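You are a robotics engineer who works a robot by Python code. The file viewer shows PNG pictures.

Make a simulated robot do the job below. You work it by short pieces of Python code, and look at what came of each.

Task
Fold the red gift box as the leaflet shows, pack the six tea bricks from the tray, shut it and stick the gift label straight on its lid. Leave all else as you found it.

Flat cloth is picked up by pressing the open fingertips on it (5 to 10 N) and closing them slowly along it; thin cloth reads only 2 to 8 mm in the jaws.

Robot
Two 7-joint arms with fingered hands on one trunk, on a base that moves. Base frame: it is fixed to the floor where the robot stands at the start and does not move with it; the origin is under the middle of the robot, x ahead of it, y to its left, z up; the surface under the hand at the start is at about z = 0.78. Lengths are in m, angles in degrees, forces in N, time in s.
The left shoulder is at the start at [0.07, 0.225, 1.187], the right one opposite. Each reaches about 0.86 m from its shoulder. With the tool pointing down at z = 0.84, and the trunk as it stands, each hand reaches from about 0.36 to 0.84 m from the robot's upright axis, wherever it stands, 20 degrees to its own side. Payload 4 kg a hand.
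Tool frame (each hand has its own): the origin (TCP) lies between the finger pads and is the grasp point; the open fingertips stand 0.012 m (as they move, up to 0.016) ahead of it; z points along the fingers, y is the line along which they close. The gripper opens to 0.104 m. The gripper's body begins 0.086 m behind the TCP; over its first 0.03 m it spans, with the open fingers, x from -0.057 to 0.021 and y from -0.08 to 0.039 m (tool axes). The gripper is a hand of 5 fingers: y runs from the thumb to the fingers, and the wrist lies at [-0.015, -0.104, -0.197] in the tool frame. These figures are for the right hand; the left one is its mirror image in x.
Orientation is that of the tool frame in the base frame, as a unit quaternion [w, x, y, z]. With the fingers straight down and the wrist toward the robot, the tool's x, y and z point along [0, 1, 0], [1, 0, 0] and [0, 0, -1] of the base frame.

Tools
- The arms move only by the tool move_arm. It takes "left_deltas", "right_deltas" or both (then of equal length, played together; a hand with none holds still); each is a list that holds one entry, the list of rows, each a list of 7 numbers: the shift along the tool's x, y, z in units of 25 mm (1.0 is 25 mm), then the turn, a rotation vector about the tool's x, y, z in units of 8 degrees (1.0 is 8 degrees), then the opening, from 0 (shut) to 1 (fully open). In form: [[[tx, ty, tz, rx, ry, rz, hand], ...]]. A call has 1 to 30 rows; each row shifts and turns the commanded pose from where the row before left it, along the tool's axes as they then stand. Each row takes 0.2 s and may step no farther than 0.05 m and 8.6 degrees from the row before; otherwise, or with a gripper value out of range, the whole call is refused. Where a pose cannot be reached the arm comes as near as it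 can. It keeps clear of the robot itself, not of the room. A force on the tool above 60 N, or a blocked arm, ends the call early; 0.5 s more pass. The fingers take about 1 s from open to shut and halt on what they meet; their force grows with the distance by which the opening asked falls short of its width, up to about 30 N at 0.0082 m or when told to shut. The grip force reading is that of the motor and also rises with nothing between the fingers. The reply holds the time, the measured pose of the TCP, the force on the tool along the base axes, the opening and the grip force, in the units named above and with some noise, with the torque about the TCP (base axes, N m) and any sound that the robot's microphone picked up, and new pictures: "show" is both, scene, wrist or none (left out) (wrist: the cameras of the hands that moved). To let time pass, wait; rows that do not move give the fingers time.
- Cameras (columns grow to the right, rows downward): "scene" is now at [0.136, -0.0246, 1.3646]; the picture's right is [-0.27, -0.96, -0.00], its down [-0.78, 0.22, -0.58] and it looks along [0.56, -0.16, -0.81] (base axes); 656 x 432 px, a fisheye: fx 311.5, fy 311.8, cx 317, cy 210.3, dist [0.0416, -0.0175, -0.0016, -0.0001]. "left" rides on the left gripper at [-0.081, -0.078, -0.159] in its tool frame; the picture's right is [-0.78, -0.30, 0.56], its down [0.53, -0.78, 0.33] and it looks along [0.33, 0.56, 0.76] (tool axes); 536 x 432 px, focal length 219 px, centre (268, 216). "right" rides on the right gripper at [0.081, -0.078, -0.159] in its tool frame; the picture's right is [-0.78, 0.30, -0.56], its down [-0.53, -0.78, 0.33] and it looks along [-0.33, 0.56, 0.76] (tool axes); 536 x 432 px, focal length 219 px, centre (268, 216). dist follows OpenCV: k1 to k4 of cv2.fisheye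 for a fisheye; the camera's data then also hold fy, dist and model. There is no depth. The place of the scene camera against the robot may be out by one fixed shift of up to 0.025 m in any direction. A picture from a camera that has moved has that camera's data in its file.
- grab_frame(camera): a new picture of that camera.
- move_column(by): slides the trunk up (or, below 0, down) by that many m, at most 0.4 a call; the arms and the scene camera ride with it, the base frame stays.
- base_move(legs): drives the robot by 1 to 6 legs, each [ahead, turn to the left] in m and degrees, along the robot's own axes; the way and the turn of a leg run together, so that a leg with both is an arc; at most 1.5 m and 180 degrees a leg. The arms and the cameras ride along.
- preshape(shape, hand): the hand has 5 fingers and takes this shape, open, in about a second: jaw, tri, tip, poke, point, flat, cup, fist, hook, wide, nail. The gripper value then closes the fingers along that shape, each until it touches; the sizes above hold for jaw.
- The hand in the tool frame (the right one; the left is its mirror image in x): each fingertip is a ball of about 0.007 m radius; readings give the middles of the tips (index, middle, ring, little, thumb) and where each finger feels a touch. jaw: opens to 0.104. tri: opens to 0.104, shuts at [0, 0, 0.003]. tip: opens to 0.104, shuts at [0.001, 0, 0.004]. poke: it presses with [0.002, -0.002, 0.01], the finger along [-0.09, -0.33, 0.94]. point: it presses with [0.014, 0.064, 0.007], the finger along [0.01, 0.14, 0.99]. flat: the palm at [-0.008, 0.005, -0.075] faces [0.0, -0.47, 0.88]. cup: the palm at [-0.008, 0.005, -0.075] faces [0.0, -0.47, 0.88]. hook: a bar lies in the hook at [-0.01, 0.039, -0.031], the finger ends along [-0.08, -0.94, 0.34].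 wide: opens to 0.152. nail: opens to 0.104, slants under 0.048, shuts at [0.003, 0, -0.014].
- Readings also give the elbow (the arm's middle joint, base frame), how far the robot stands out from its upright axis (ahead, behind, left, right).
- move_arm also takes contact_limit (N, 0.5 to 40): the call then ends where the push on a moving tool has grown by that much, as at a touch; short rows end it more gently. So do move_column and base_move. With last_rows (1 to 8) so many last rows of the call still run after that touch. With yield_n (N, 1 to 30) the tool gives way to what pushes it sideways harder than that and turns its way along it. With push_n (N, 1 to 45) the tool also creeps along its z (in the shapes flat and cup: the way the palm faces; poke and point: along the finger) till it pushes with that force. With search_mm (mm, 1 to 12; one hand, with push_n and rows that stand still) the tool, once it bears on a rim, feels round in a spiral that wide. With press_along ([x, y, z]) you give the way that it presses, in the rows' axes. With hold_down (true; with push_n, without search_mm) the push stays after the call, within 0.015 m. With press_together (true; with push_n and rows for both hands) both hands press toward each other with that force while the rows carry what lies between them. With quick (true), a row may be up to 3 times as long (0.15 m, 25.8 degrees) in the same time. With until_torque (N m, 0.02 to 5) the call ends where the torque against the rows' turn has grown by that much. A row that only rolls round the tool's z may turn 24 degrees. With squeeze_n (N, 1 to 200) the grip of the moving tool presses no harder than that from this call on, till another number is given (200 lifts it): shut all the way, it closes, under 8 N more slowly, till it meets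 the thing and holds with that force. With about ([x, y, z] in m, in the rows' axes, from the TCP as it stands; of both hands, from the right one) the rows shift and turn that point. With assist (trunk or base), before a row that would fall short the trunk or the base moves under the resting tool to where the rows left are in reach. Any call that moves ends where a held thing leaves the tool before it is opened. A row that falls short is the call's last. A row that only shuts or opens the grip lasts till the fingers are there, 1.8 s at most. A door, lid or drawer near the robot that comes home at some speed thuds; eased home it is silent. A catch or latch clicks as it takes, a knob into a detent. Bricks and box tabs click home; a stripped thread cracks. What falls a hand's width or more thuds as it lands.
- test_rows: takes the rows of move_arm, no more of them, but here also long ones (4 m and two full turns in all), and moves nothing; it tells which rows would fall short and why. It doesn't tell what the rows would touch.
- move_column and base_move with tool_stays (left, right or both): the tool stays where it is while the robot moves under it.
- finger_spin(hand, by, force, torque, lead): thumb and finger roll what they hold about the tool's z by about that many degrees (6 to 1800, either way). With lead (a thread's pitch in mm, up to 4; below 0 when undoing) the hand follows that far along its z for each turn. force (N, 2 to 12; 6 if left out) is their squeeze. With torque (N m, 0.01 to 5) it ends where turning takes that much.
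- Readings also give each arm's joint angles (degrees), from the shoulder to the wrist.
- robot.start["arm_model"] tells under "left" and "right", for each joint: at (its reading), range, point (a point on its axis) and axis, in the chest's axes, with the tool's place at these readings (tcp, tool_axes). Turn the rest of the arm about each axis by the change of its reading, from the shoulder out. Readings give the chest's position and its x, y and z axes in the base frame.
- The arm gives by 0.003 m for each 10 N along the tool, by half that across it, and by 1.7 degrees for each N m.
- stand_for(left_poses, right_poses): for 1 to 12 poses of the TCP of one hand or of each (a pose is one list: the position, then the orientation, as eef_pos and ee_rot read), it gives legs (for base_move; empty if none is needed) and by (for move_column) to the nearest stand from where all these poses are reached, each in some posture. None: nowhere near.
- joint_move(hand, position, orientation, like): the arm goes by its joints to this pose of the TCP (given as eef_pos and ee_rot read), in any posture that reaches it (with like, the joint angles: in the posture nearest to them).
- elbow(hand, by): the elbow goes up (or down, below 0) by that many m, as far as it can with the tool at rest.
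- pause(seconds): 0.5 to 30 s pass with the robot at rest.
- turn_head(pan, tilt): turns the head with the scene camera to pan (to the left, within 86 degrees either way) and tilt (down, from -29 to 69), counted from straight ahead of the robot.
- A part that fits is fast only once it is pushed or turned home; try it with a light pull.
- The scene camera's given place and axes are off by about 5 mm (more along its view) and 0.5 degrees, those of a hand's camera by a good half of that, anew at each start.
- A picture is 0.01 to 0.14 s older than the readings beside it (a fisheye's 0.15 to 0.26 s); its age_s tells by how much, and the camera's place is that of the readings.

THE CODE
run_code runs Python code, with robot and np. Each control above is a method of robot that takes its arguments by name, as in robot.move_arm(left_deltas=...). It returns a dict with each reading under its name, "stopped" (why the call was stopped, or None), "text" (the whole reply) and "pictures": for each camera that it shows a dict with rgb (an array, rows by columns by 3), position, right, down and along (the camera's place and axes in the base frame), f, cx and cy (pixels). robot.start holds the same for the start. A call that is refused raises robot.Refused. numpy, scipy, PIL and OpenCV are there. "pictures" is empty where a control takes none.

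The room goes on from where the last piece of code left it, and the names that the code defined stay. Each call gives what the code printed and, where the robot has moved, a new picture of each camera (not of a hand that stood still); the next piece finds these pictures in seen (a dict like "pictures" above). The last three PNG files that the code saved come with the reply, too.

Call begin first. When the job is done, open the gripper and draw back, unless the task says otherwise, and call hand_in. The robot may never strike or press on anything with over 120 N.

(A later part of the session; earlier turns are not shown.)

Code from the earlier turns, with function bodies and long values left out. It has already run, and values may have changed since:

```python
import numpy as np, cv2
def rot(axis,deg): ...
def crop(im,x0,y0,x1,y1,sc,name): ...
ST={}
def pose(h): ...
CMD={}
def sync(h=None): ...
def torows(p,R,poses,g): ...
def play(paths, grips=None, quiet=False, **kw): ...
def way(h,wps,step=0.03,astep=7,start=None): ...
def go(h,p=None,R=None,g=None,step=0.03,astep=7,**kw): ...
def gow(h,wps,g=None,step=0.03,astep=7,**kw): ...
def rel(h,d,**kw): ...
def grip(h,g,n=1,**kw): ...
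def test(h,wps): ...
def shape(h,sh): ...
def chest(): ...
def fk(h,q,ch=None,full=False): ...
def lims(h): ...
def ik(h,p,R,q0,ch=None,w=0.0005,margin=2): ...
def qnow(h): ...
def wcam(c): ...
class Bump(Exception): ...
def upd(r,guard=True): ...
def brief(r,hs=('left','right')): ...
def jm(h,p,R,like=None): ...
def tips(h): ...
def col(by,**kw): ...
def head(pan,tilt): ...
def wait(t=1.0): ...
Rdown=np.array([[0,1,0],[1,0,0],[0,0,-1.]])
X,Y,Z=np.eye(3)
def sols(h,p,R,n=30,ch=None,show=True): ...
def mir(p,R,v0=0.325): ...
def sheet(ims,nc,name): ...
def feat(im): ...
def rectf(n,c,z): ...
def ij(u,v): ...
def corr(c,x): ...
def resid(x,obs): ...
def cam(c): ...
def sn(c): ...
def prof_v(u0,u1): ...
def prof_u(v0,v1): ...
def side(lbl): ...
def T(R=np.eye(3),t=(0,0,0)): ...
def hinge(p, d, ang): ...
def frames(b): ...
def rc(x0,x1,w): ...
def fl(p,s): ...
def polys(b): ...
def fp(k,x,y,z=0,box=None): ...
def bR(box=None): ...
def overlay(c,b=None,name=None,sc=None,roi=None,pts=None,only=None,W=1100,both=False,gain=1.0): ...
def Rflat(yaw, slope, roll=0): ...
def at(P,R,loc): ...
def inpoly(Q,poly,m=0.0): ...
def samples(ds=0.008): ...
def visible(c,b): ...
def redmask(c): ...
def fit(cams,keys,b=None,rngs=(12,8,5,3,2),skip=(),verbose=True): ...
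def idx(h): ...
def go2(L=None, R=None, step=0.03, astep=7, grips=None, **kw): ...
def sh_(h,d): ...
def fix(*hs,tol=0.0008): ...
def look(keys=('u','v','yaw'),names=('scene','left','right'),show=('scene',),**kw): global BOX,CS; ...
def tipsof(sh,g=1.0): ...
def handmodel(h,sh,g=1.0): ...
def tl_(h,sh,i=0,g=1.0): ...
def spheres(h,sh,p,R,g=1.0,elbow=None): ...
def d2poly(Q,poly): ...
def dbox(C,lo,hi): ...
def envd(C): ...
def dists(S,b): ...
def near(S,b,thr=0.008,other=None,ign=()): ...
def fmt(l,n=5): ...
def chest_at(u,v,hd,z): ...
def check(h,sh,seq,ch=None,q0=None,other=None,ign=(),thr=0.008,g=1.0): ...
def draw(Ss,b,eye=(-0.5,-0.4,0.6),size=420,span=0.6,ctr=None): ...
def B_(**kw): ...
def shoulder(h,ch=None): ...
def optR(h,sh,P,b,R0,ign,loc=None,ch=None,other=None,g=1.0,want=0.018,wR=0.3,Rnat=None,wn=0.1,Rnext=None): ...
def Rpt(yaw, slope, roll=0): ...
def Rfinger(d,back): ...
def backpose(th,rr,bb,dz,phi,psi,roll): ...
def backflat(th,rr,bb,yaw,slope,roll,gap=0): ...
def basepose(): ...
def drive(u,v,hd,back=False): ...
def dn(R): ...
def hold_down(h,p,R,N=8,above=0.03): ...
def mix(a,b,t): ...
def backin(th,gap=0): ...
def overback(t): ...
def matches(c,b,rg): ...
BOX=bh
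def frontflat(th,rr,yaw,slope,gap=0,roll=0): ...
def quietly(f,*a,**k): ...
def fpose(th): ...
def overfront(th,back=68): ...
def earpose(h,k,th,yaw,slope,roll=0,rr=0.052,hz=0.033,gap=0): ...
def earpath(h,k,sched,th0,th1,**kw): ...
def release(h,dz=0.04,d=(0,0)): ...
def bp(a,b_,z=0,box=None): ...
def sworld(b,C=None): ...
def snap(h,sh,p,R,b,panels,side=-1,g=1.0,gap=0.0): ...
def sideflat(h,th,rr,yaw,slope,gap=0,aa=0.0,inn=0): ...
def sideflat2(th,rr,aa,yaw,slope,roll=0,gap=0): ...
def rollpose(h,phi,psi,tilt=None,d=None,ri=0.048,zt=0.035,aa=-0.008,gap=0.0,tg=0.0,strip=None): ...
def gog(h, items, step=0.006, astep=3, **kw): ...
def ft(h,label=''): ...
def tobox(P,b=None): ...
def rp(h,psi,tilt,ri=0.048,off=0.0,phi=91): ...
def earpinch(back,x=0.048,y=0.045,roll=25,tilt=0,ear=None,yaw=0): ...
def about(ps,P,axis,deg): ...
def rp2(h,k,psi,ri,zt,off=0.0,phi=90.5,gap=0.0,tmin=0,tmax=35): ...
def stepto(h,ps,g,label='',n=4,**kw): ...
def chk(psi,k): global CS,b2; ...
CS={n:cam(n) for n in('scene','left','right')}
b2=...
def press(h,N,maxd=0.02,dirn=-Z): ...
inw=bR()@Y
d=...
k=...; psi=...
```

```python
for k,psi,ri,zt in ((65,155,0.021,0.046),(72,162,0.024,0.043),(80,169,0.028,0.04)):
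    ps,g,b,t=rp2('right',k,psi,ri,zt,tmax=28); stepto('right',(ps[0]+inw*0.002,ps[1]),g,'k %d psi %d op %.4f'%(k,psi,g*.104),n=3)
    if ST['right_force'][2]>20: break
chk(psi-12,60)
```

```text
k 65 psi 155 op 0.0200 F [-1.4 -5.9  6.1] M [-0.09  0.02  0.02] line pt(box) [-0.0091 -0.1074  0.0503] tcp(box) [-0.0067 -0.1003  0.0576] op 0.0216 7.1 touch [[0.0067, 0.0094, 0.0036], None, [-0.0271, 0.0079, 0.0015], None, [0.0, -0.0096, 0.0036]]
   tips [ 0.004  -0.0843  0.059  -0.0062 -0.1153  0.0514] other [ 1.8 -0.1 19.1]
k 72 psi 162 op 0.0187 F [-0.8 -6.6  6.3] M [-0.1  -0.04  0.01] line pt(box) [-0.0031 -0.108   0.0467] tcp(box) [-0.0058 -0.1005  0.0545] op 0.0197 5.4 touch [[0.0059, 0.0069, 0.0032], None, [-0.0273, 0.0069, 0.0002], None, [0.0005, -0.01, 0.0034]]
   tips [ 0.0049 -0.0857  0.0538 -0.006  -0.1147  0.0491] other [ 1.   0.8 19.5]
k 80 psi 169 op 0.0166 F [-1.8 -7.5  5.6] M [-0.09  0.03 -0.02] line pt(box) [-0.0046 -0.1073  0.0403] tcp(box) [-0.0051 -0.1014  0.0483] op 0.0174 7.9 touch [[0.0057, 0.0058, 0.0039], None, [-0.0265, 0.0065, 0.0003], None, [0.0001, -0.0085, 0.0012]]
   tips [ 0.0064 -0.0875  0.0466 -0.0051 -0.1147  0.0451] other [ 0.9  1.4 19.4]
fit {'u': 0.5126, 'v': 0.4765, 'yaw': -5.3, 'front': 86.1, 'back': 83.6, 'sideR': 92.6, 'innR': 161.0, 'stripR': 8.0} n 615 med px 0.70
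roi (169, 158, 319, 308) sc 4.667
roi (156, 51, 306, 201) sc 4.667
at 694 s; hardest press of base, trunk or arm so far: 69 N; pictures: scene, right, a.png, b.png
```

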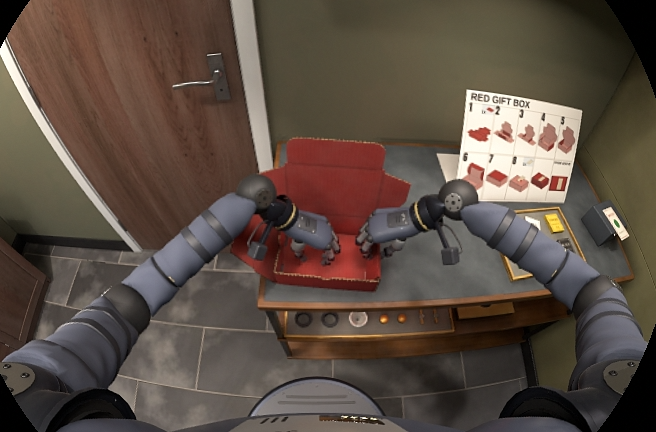

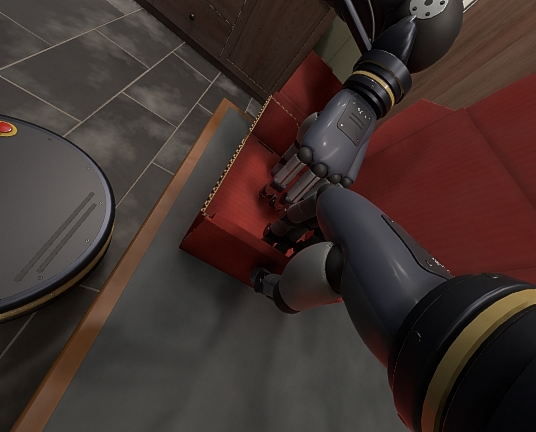

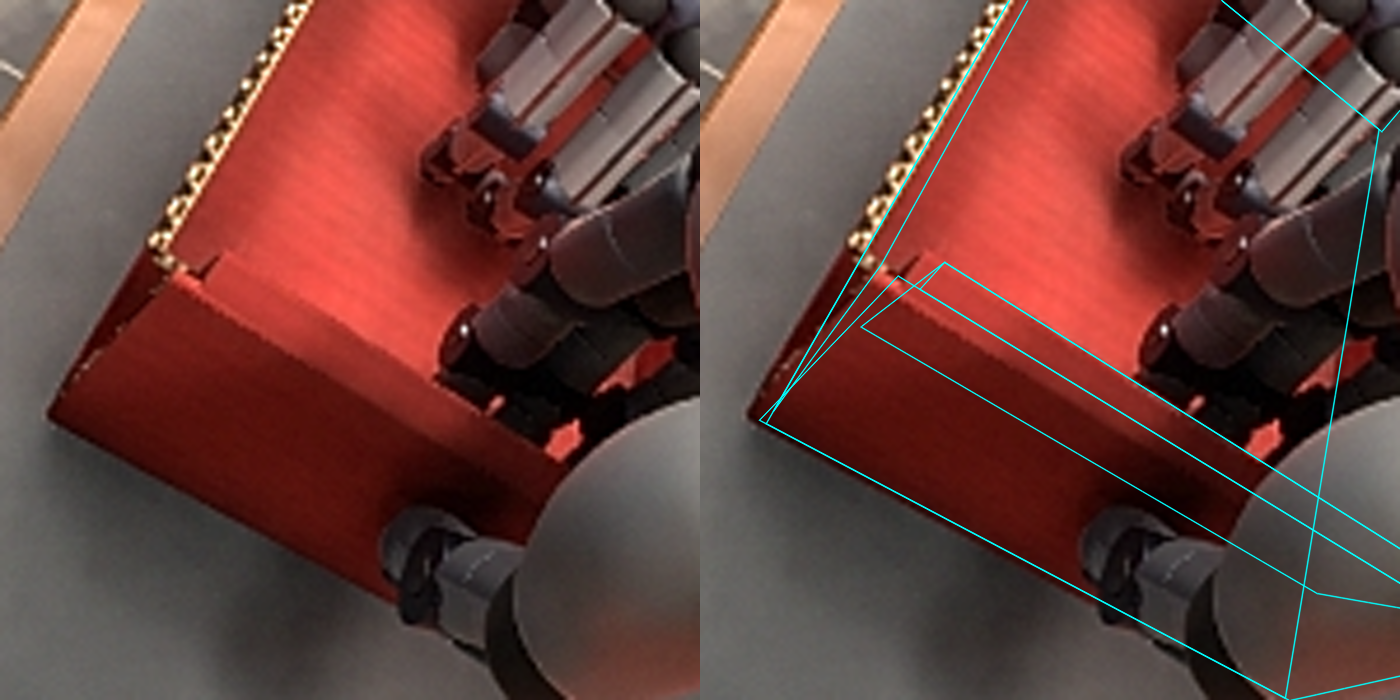

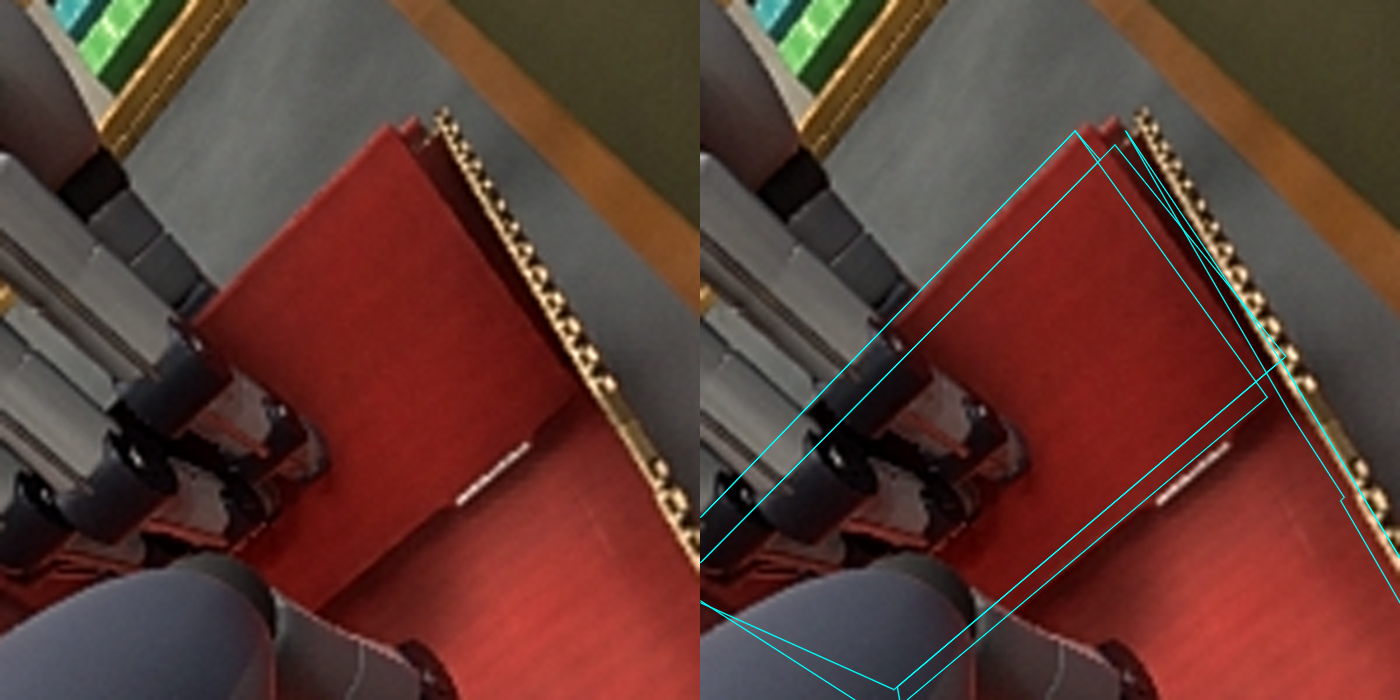

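```python
for k,psi,ri,zt in ((85,174,0.035,0.034),(90,179,0.043,0.026),(90,183,0.048,0.02)):
    ps,g,b,t=rp2('right',k,psi,ri,zt,tmax=28); stepto('right',(ps[0]+inw*0.001,ps[1]),g,'k %d psi %d op %.4f'%(k,psi,g*.104),n=3)
    if ST['right_force'][2]>22: break
chk(175,80)
```

```text
k 85 psi 174 op 0.0149 F [-0.3 -4.9  4.6] M [-0.03 -0.01  0.  ] line pt(box) [-0.0041 -0.1045  0.0382] tcp(box) [-0.0051 -0.1016  0.0413] op 0.0172 7.4 touch [[0.0062, 0.0059, 0.0034], None, [-0.0266, 0.0052, -0.0001], None, [0.0007, -0.0086, 0.002]]
   tips [ 0.0057 -0.0897  0.0395 -0.0054 -0.1158  0.0388] other [ 0.8  0.7 20.1]
k 90 psi 179 op 0.0120 F [-0.5 -6.7  8.3] M [-0.08 -0.02  0.  ] line pt(box) [-0.003  -0.1084  0.027 ] tcp(box) [-0.0049 -0.1029  0.0315] op 0.0154 11.8 touch [[0.0064, 0.0057, 0.0024], None, [-0.0274, 0.0045, 0.0003], None, [0.0002, -0.0062, 0.0024]]
   tips [ 0.0059 -0.0923  0.0289 -0.005  -0.1149  0.0294] other [ 1.7  1.  19.2]
k 90 psi 183 op 0.0086 F [-1.5 -7.7 13.9] M [ 0.   -0.01  0.05] line pt(box) [-0.0065 -0.1043  0.03  ] tcp(box) [-0.0055 -0.1046  0.0299] op 0.0125 17.6 touch [[0.005, 0.0049, 0.0025], [-0.0108, 0.0054, 0.0017], [-0.0272, 0.0049, 0.0004], None, [0.0004, -0.0039, 0.0]]
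   tips [ 0.0051 -0.0954  0.0274 -0.0054 -0.1134  0.0292] other [ 0.8  0.5 19.1]
fit {'u': 0.5106, 'v': 0.4761, 'yaw': -5.6, 'front': 88.1, 'back': 83.3, 'sideR': 89.9, 'innR': 177.1, 'stripR': 49.5} n 616 med px 0.67
roi (182, 147, 332, 297) sc 4.667
roi (156, 50, 306, 200) sc 4.667
at 699 s; hardest press of base, trunk or arm so far: 69 N; pictures: scene, right, a.png, b.png
```

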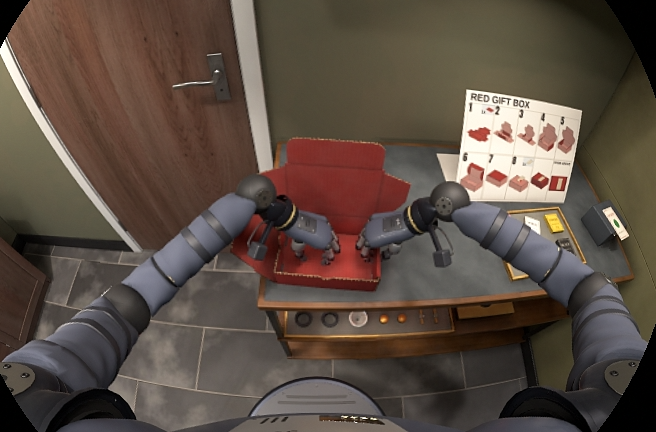

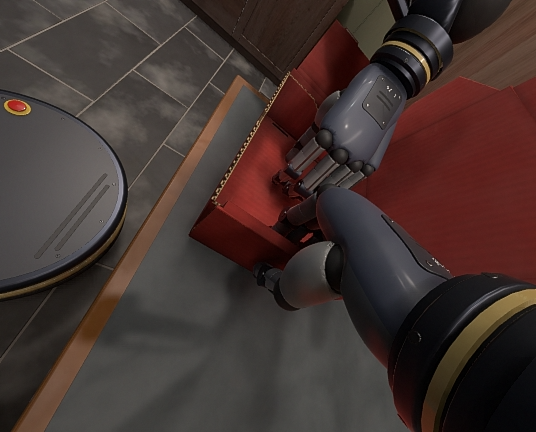

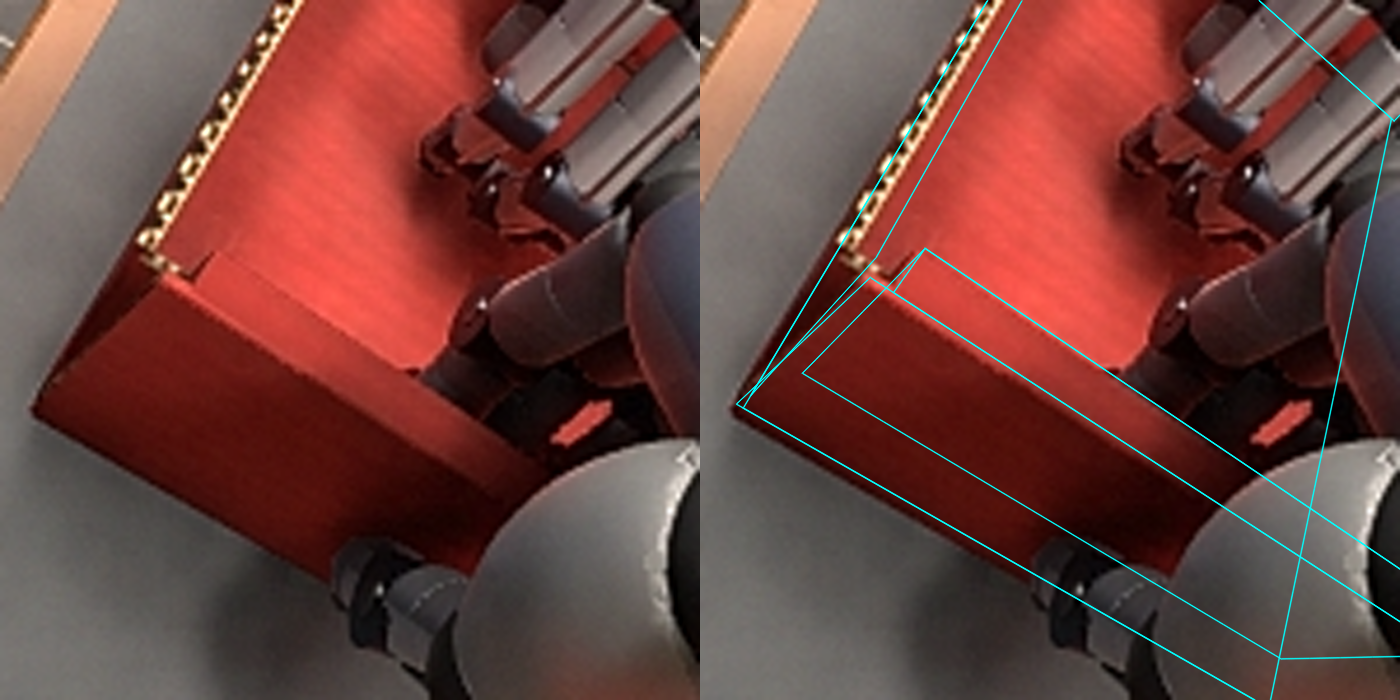

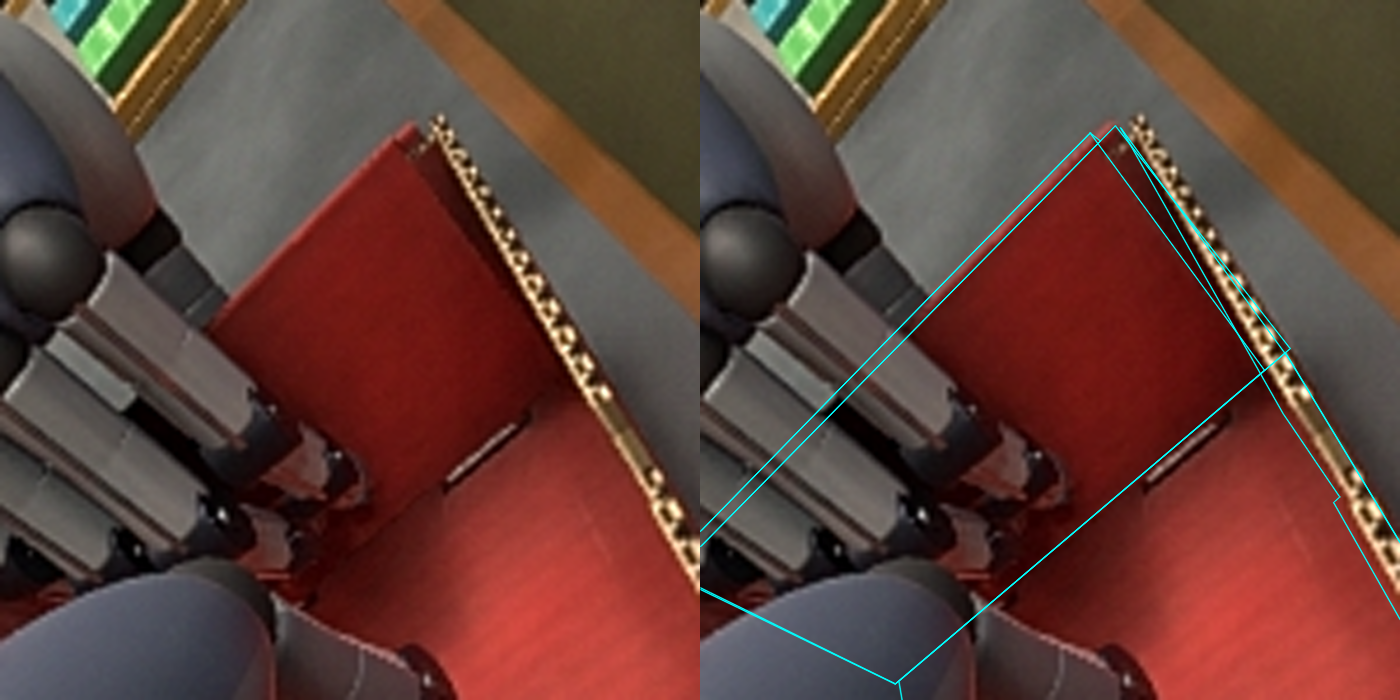

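```python
p,R=CMD['right']
stepto('right',(p-inw*0.0015,R),0.0,'shut',n=5)
print([l for l in ST['text'].split('\n') if not l.startswith(('left_','right_j'))])
chk(178,80)
```

```text
shut F [-1.8 -7.4 14.8] M [0.02 0.01 0.12] line pt(box) [-0.0102 -0.1039  0.0312] tcp(box) [-0.0066 -0.1054  0.0307] op 0.011 29.9 touch [[0.0025, 0.0047, 0.0021], [-0.0123, 0.0048, 0.0018], [-0.0268, 0.0049, -0.0006], None, [-0.0012, -0.0034, 0.0011]]
   tips [ 0.006  -0.0959  0.0284 -0.0052 -0.1141  0.0294] other [ 1.4  0.8 19.3]
['t: 700.2', 'right_eef_pos: [0.5701, 0.2355, 0.8117]', 'right_ee_rot: [0.002, 0.175, 0.985, 0.0]', 'right_force: [-3.6, -6.7, 14.8]', 'right_mean force: [-3.59, -6.08, 14.7]', 'right_torque: [0.02, 0.0, 0.12]', 'right_opening: 0.011', 'right_grip_force: 29.9', 'right_shape: jaw', 'right_fingertips: [[0.0035, 0.009, 0.0028], [-0.0126, 0.0095, 0.0024], [-0.0273, 0.0103, -0.0005], [-0.0436, 0.0112, -0.0126], [-0.0014, -0.0087, 0.0013]]', 'right_touch: [[0.0025, 0.0047, 0.0021], [-0.0123, 0.0048, 0.0018], [-0.0268, 0.0049, -0.0006], -, [-0.0012, -0.0034, 0.0011]]', 'right_elbow: [0.2801, -0.0185, 1.0376]', "right joints allow a turn about the tool's z of: [50.0, -340.0]", 'trunk travel left (down, up): [-0.714, 0.226]', 'robot x, y, heading: [0.167, 0.4741, -14.2]', 'stands out: [0.54, 0.27, 0.397, 0.528]', 'chest position: [0.1631, 0.4759, 1.2189]', 'chest axes: [[0.9687, -0.2482, 0.0031], [0.2482, 0.9687, 0.0006], [-0.0032, 0.0002, 1.0]]', 'head pan, tilt: [0.0, 53.1]', 'hardest press of base, trunk or arm so far: 69 N', 'stops so far: 4']
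fit {'u': 0.5099, 'v': 0.4748, 'yaw': -5.4, 'front': 87.7, 'back': 83.3, 'sideR': 90.7, 'innR': 175.7, 'stripR': 64.9} n 628 med px 0.75
roi (184, 148, 334, 298) sc 4.667
roi (155, 50, 305, 200) sc 4.667
at 700 s; hardest press of base, trunk or arm so far: 69 N; pictures: scene, a.png, b.png
```

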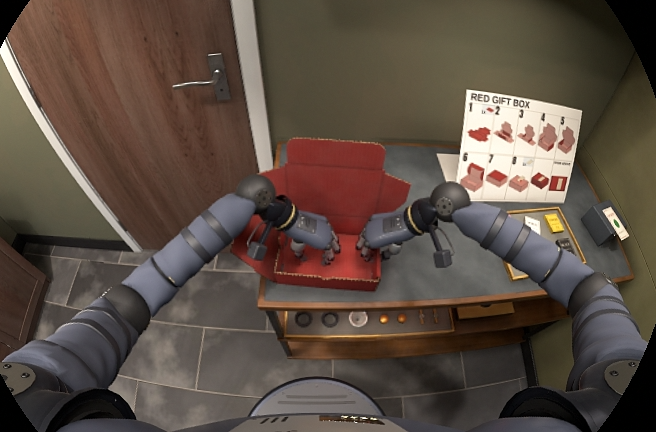

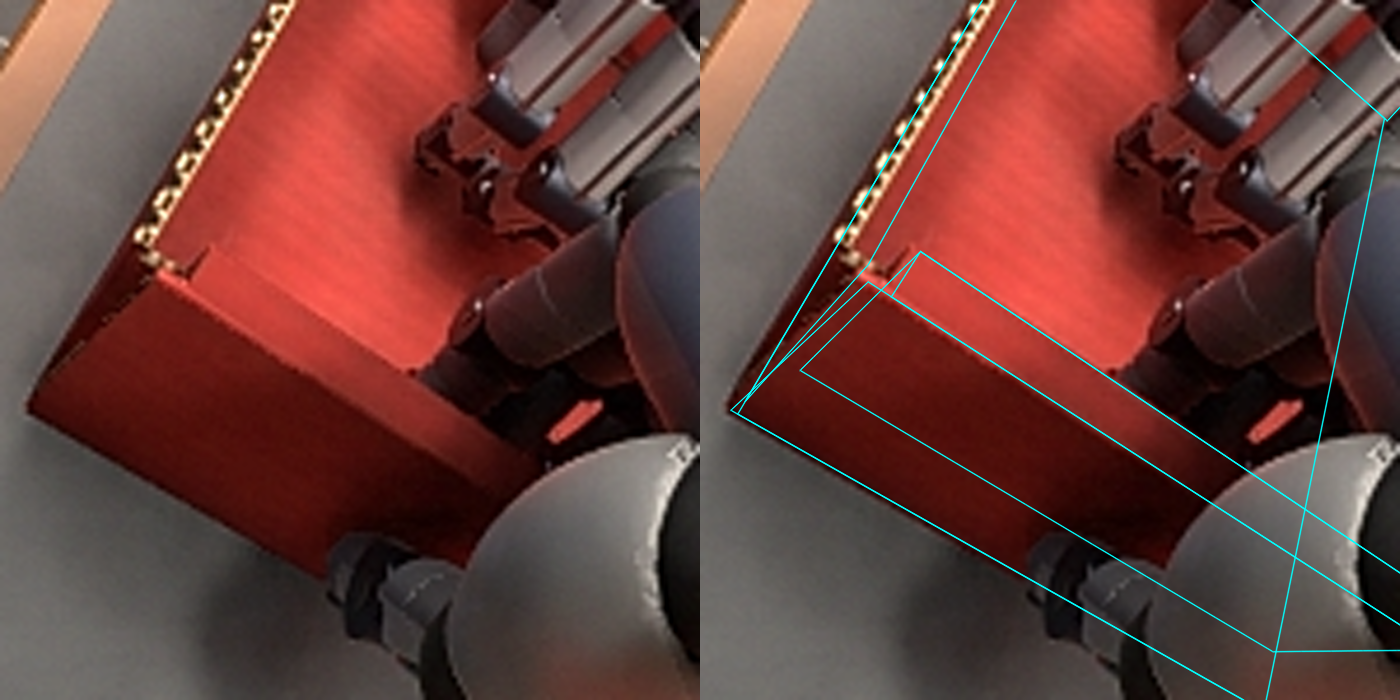

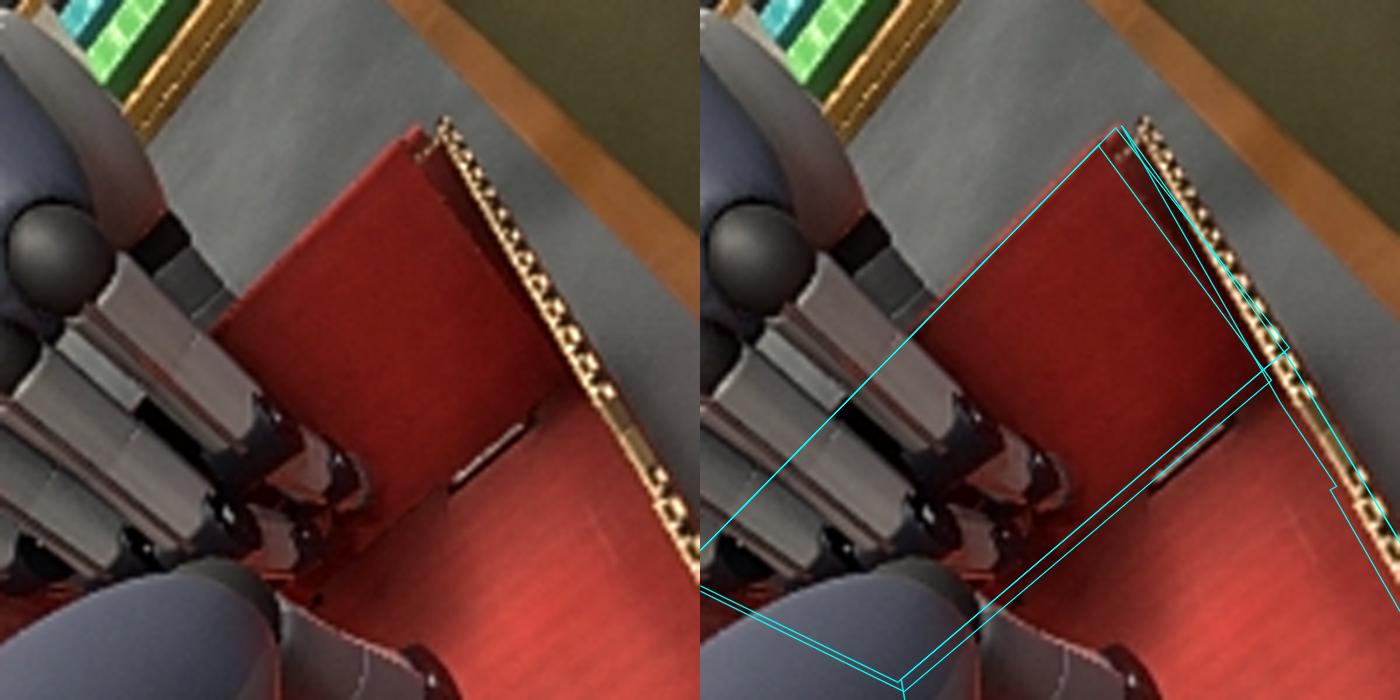

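```python
BOX.update({k:b2[k] for k in('u','v','yaw','front','back','sideR','innR','stripR')})
SR=spheres('right','jaw',*pose('right'),0.05,np.array(ST['right_elbow']))
print(tobox(tips('right')))
res=[]
for sh in ('poke','point'):
  for yaw in (0,-20,-40,-60,-80):
    for pitch in (-15,0,15,30,45):
      for roll in (-15,0,15):
        R=bR()@rot(Z,yaw)@rot(Y,-pitch)@rot(X,roll)@Rdown
        ps=at(bp(-0.052,-0.102,0.078),R,tl_('left',sh,0))
        S=spheres('left',sh,*ps); l=near(S,BOX,0.05,SR,ign=(('stripR','index3'),('innR','index3'),('sideR','index3'),('earFR','index3'),('front','index3'),('stripR','index2'),('innR','index2'),('sideR','index2'),('earFR','index2')))
        res.append((l[0][0],sh,yaw,pitch,roll,ps,l))
res.sort(key=lambda x:-x[0])
for r_ in res[:14]:
    q,e,a=ik('left',*r_[5],qnow('left')); fd=r_[5][1]@(np.array([0.09,-0.33,0.94]) if r_[1]=='poke' else np.array([0,0.14,0.99]))
    print(r_[1:5],'fdir',np.round(fd,2),'ik',round(e),np.round(q),fmt(r_[6],4))
```

```text
[[-0.0104 -0.0962  0.0279]
 [ 0.0057 -0.0958  0.0284]
 [ 0.0204 -0.095   0.0313]
 [ 0.0367 -0.0942  0.0435]
 [-0.0056 -0.1139  0.0294]]
('point', -20, 15, 15) fdir [ 0.46  0.07 -0.89] ik 0 [  3.   1. -66. 116. -39. -82.  31.] OTHER/index2:22 OTHER/index3:22 front/thumb3:23 innR/thumb3:23
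('point', 0, 15, 15) fdir [ 0.41  0.22 -0.89] ik 0 [   7.   -9.  -73.  103.  -50. -100.   49.] OTHER/index2:22 OTHER/index3:22 front/thumb3:23 sideR/thumb3:24
('point', -40, 15, 15) fdir [ 0.45 -0.09 -0.89] ik 0 [ -6.   2. -48. 122. -18. -64.  -2.] front/thumb3:21 OTHER/index2:22 OTHER/index3:22 front/index2:23
('point', 0, 15, 0) fdir [ 0.39 -0.04 -0.92] ik 0 [ -1.  -4. -65. 112. -45. -84.  50.] OTHER/index2:21 OTHER/index3:21 front/thumb3:24 front/index2:24
('point', 0, 15, -15) fdir [ 0.36 -0.29 -0.89] ik 0 [-20.  -9. -47. 118. -37. -57.  36.] OTHER/index2:20 OTHER/index3:20 front/index2:23 front/middle1:24
('point', -20, 15, 0) fdir [ 0.35 -0.17 -0.92] ik 0 [-12.  -4. -47. 121. -26. -64.  16.] OTHER/index2:20 OTHER/index3:20 front/thumb3:24 OTHER/index1:24
('point', -60, 15, 15) fdir [ 0.39 -0.24 -0.89] ik 0 [  6.  13. -46. 120.  14. -61. -17.] front/thumb3:19 front/thumb2:21 OTHER/index2:21 OTHER/index3:21
('point', -40, 0, 15) fdir [ 0.28  0.08 -0.96] ik 0 [ 24.   8. -66. 119.  -1. -92.  19.] OTHER/index2:18 OTHER/index1:19 OTHER/index3:19 front/index2:26
('point', 0, 30, -15) fdir [ 0.57 -0.31 -0.76] ik 0 [-36. -19. -35. 112. -46. -20.  27.] front/thumb3:18 front/middle1:18 front/middle2:18 innR/thumb3:20
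('point', -40, 15, 0) fdir [ 0.27 -0.28 -0.92] ik 0 [ -0.   8. -44. 122.   5. -64.   2.] OTHER/index2:18 OTHER/index3:19 OTHER/index1:20 front/thumb3:22
('point', 0, 30, 0) fdir [ 0.61 -0.06 -0.79] ik 0 [ -4.   1. -69. 107. -62. -72.  65.] front/thumb3:17 sideR/thumb3:19 earFR/thumb3:20 stripR/thumb3:20
('point', -60, 0, 15) fdir [ 0.29 -0.02 -0.96] ik 0 [ 31.  16. -64. 119.  19. -79.   5.] OTHER/ring1:17 OTHER/ring2:17 OTHER/index2:18 OTHER/middle1:18
('point', -20, 0, 15) fdir [ 0.24  0.17 -0.96] ik 0 [  15.   -4.  -65.  114.  -22. -102.   27.] OTHER/index2:17 OTHER/index1:18 OTHER/index3:19 front/index2:26
('point', 0, 30, 15) fdir [ 0.62  0.2  -0.76] ik 0 [  2.  -6. -75.  98. -66. -89.  61.] front/thumb3:17 sideR/thumb3:17 earFR/thumb3:19 stripR/thumb3:20
at 700 s; hardest press of base, trunk or arm so far: 69 N; pictures: none, as the robot has not moved
```

```python
def null(h,Ft=(0,0,5),n=3,k=0.0004):
    for i in range(n):
        e=np.array(ST[h+'_force'])-np.array(Ft)
        if np.linalg.norm(e)<2: break
        p,R=CMD[h]; play({h:[(p+np.clip(e*k,-0.004,0.004),R)]*4},quiet=True)
    print(h,'F',np.round(ST[h+'_force'],1))
null('right',(0,0,8))
p,R=CMD['left']; go('left',p+[0,0,0.03],step=0.008,quiet=True); sync('left')
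go('left',np.array([p[0]-0.01,p[1],0.90]),step=0.02,quiet=True); sync('left')
shape('left','point'); print(np.array(ST['left_fingertips']))
Rp=bR()@rot(Z,-40)@rot(Y,-5)@rot(X,8)@Rdown
tl0=np.array(ST['left_fingertips'])[0]
bw=tobox(tips('right')); print(bw[[0,4]])
ps=at(bp(-0.052,-0.102,0.10),Rp,tl0)
SR=spheres('right','jaw',*pose('right'),0.05,np.array(ST['right_elbow']))
path=way('left',[(CMD['left'][0]+[-0.04,0,0.0],None),(ps[0]+[-0.01,0.02,0.02],Rp),ps],0.02,6); q=qnow('left')
for i,(p_,R_) in enumerate(path):
    q,e,a=ik('left',p_,R_,q)
    if i%2==0 or i==len(path)-1: print(i,round(e),np.round(q),fmt(near(spheres('left','point',p_,R_,1,fk('left',q,None,True)[2][3]),BOX,0.015,SR),4))
```

```text
right F [0.9 0.4 9.3]
t=708.0 | L p=[0.4962 0.5071 0.8976] F=[0.6 0.6 0.2] op=0.0002 err=[ 0.1 -1.1 -2.3] 0.1deg
   > right_touch: [[0.0064, 0.0051, 0.0037], [-0.0099, 0.0056, 0.0023], [-0.0261, 0.005, 0.0005], [-0.0431, 0.0051, -0.012], [0.0011, -0.0037, 0.0008]]
[[-0.0139  0.0661 -0.0024]
 [ 0.0107 -0.0084 -0.0529]
 [ 0.0246 -0.0096 -0.059 ]
 [ 0.0385 -0.0106 -0.0615]
 [-0.0182  0.0335 -0.0274]]
[[-0.0121 -0.0959  0.0258]
 [-0.0056 -0.1142  0.0286]]
0 0 [ 40.  22. -47. 104.  70. -84. -38.] 
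2 0 [ 36.  23. -47. 112.  64. -82. -29.] 
4 0 [ 31.  23. -48. 119.  51. -81. -16.] 
6 0 [ 27.  20. -50. 124.  36. -82.  -3.] 
8 0 [ 22.  16. -53. 128.  20. -86.   8.] 
10 0 [ 18.  12. -58. 130.   3. -90.  17.] 
12 0 [ 18.  10. -59. 124.   2. -86.  17.]
at 708 s; hardest press of base, trunk or arm so far: 69 N; pictures: scene, left
```

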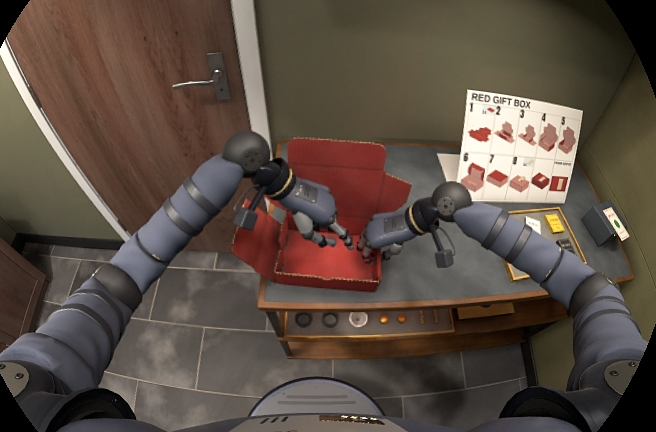

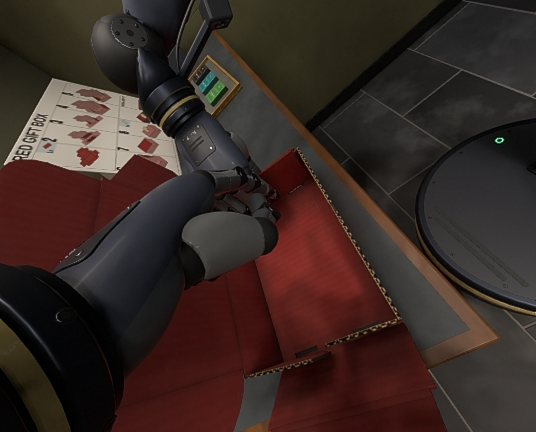

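```python
play({'left':path}); fix('left')
go('left',CMD['left'][0]-[0,0,0.012],step=0.006,quiet=True)
print(tobox(tips('left'))[0])
look(keys=('u','v','yaw','back'),show=(),rngs=(5,3,2))
print(tobox(tips('left'))[0],tobox(tips('right'))[[0,4]])
tp=tips('left')[0]
overlay(CS['right'],roi=(150,130,330,310),pts=np.array([tp,[tp[0],tp[1],0.851]]),both=True,W=700,gain=1.5,name='a.png',only=('side','strip','front'))
overlay(CS['left'],pts=np.array([tp,[tp[0],tp[1],0.851]]),W=900,gain=1.5,name='b.png',only=('side','strip','front'))
```

```text
t=711.1 | L p=[0.4118 0.4322 0.8769] F=[0.5 0.6 0.4] op=0.0960 err=[-0.5 -2.8  0.6] 0.2deg
   > right_touch: [[0.0084, 0.005, 0.0027], [-0.0106, 0.005, 0.002], [-0.0272, 0.0044, -0.0002], [-0.0414, 0.0045, -0.012], [0.0013, -0.0043, 0.001]]
t=711.8 | L p=[0.4117 0.435  0.8749] F=[ 0.1 -0.2 -0.4] op=0.0960 err=[-0.6  0.  -1.4] 0.3deg
   > right_touch: [[0.0062, 0.0052, 0.0029], [-0.0106, 0.0048, 0.0022], [-0.0269, 0.0055, -0.001], [-0.0425, 0.0056, -0.0115], [0.001, -0.0045, 0.0007]]
[-0.0542 -0.0978  0.0867]
fit {'u': 0.5111, 'v': 0.4767, 'yaw': -5.9, 'back': 83.3} n 640 med px 0.51
[-0.0544 -0.1002  0.0867] [[-0.0122 -0.0989  0.0287]
 [-0.007  -0.1162  0.0301]]
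roi (150, 130, 330, 310) sc 3.889
roi (0, 83, 343, 432) sc 2.579
at 713 s; hardest press of base, trunk or arm so far: 69 N; pictures: scene, left, a.png, b.png
```

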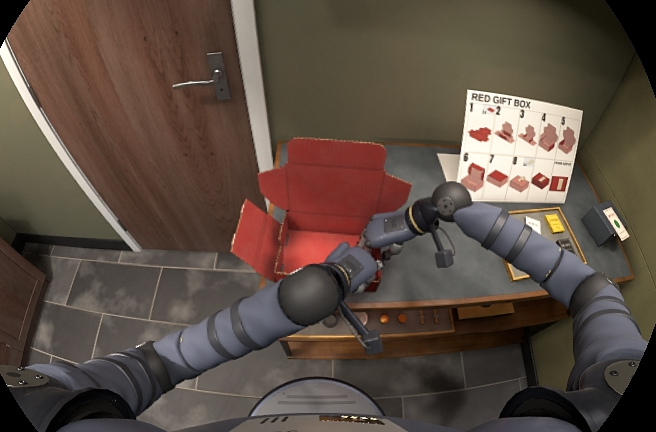

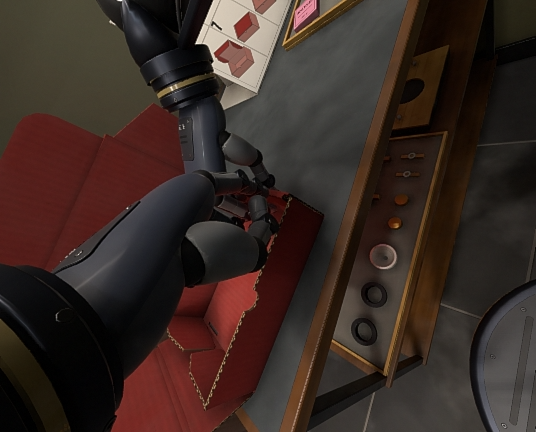

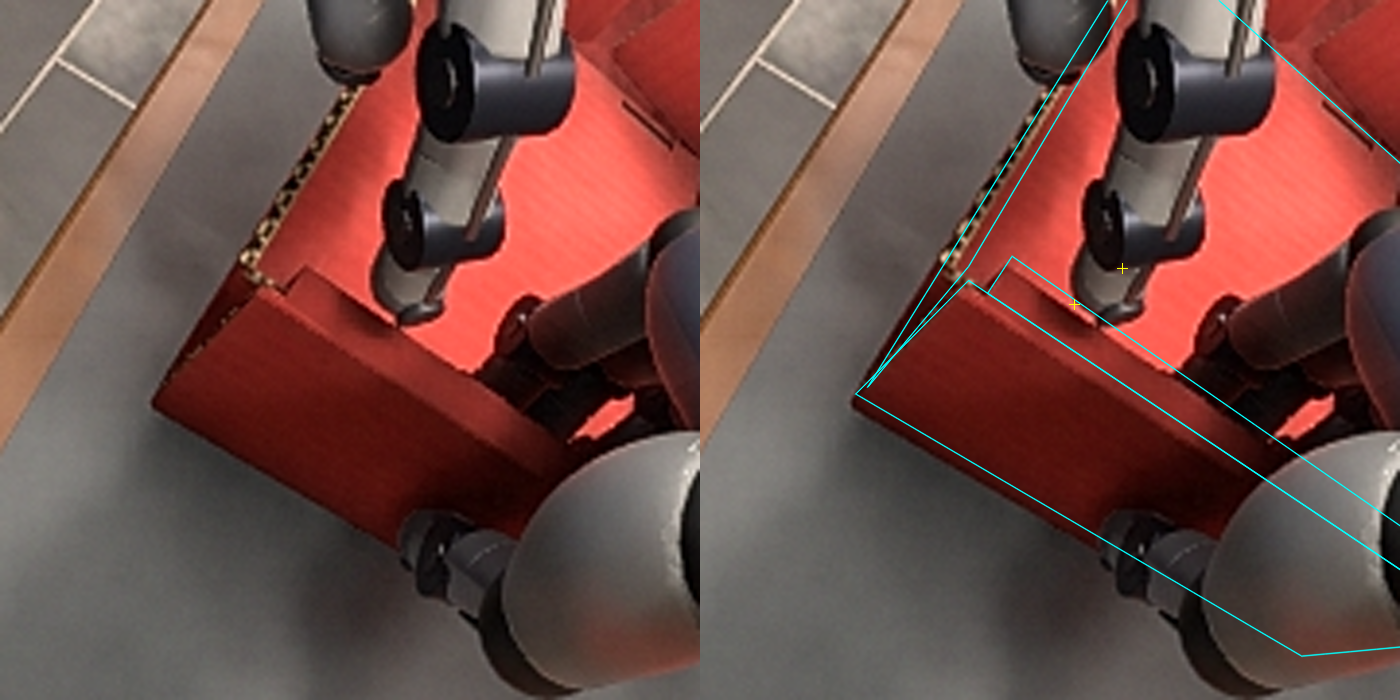

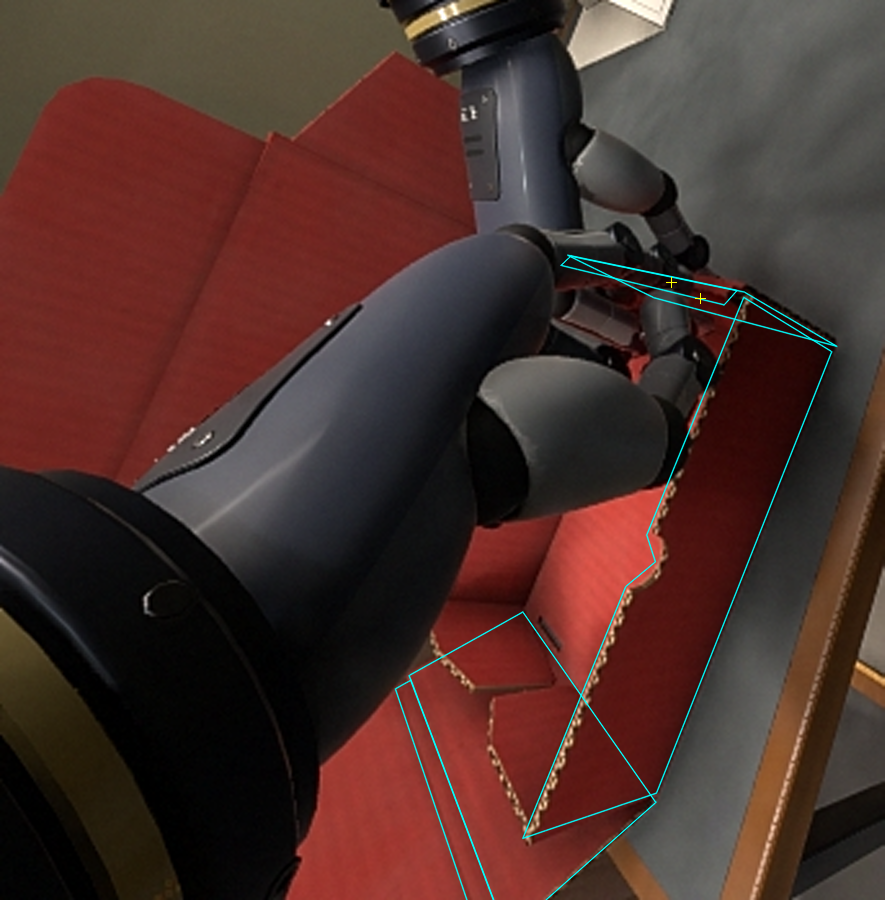

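```python
p,R=CMD['left']; go('left',p-inw*0.0035,quiet=True)
r=go('left',CMD['left'][0]-[0,0,0.02],step=0.002,contact_limit=3); print(tobox(tips('left'))[0]); ft('left')
CS={n:cam(n) for n in('left','right')}
crop(CS['right'],170,150,310,290,6,'a.png')
```

```text
t=714.9 STOP: stopped in row 6 (left hand): the force on the tool changed by as much as was asked; the commanded pose now lies on the row's line, as far along as the tool got | L p=[0.4125 0.4323 0.8559] F=[-0.1  0.1 -0.4] op=0.0960 err=[ 0.6  0.7 11.6] 0.3deg
   > right_touch: [[0.0073, 0.0063, 0.0029], [-0.0101, 0.0043, 0.0029], [-0.0255, 0.0019, -0.0008], -, [0.0011, -0.0034, 0.001]]
[-0.0543 -0.1043  0.0784]
 F [-0.1  0.1 -0.4] M [ 0.02 -0.03  0.  ] line pt(box) [-0.1482 -0.0984  0.086 ] tcp(box) [-0.0934 -0.0543  0.0749] op 0.096 0.0 touch [[-0.0094, 0.0245, 0.0116], None, None, None, [-0.0033, -0.0261, 0.0116]]
at 715 s; hardest press of base, trunk or arm so far: 69 N; pictures: scene, left, a.png
```

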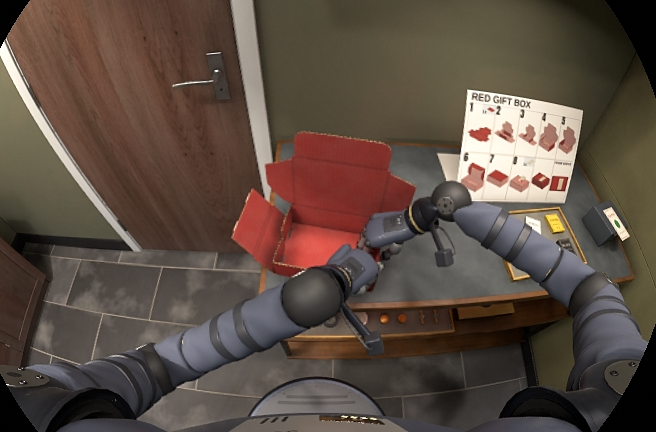

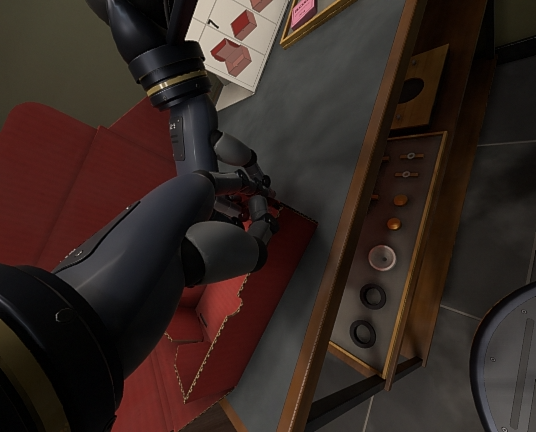

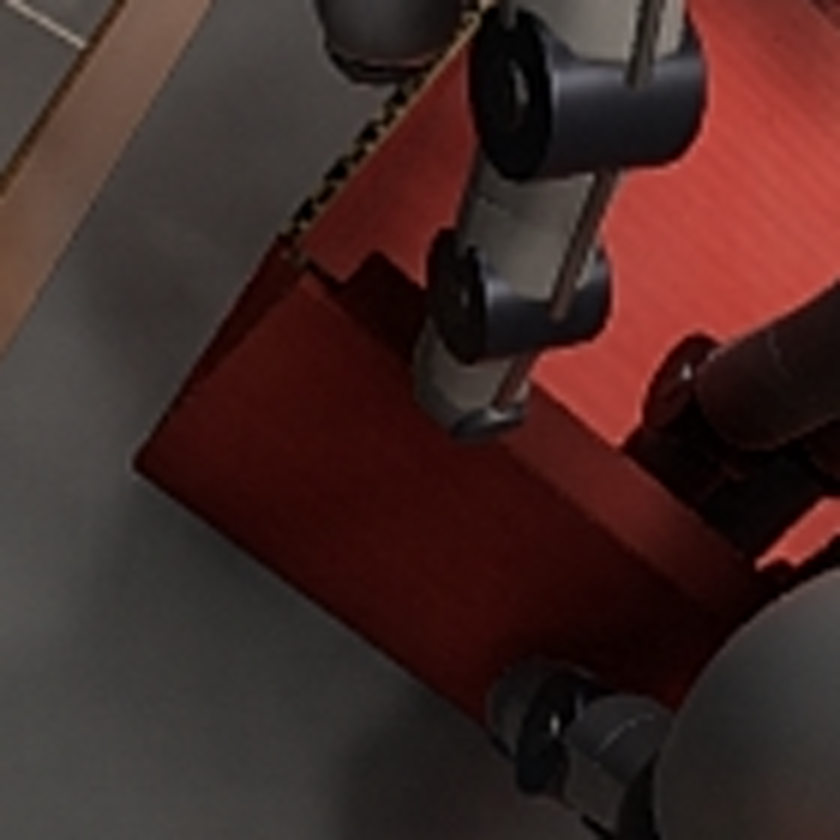

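```python
go('left',CMD['left'][0]+[0,0,0.011],step=0.006,quiet=True)
look(keys=('u','v','yaw','back'),show=('scene',),rngs=(12,8,5,3,2),b=B_(yaw=-11,u=0.522,v=0.475))
print(tobox(tips('left'))[0],tobox(tips('right'))[[0,1,2,4]]); ft('right')
tp=tips('left')[0]
overlay(CS['right'],roi=(150,130,330,310),pts=np.array([tp,[tp[0],tp[1],0.851]]),both=True,W=700,gain=1.8,name='b.png',only=('side','strip','front'))
```

```text
fit {'u': 0.5212, 'v': 0.4756, 'yaw': -12.3, 'back': 82.8} n 651 med px 0.50
roi (211, 110, 437, 312) sc 4.867
[-0.0522 -0.1113  0.089 ] [[-0.0113 -0.0995  0.0277]
 [ 0.0048 -0.0994  0.0287]
 [ 0.022  -0.0998  0.0318]
 [-0.0049 -0.1174  0.0295]]
 F [0.5 0.6 3.2] M [0.   0.06 0.03] line pt(box) [-0.0202 -0.1129  0.0332] tcp(box) [-0.0037 -0.1093  0.0308] op 0.0097 29.6 touch [[0.0069, 0.0059, 0.0026], [-0.0101, 0.0042, 0.0021], [-0.0268, 0.0021, -0.0011], None, [0.0023, -0.0043, 0.001]]
roi (150, 130, 330, 310) sc 3.889
at 716 s; hardest press of base, trunk or arm so far: 69 N; pictures: scene, left, a.png, b.png
```

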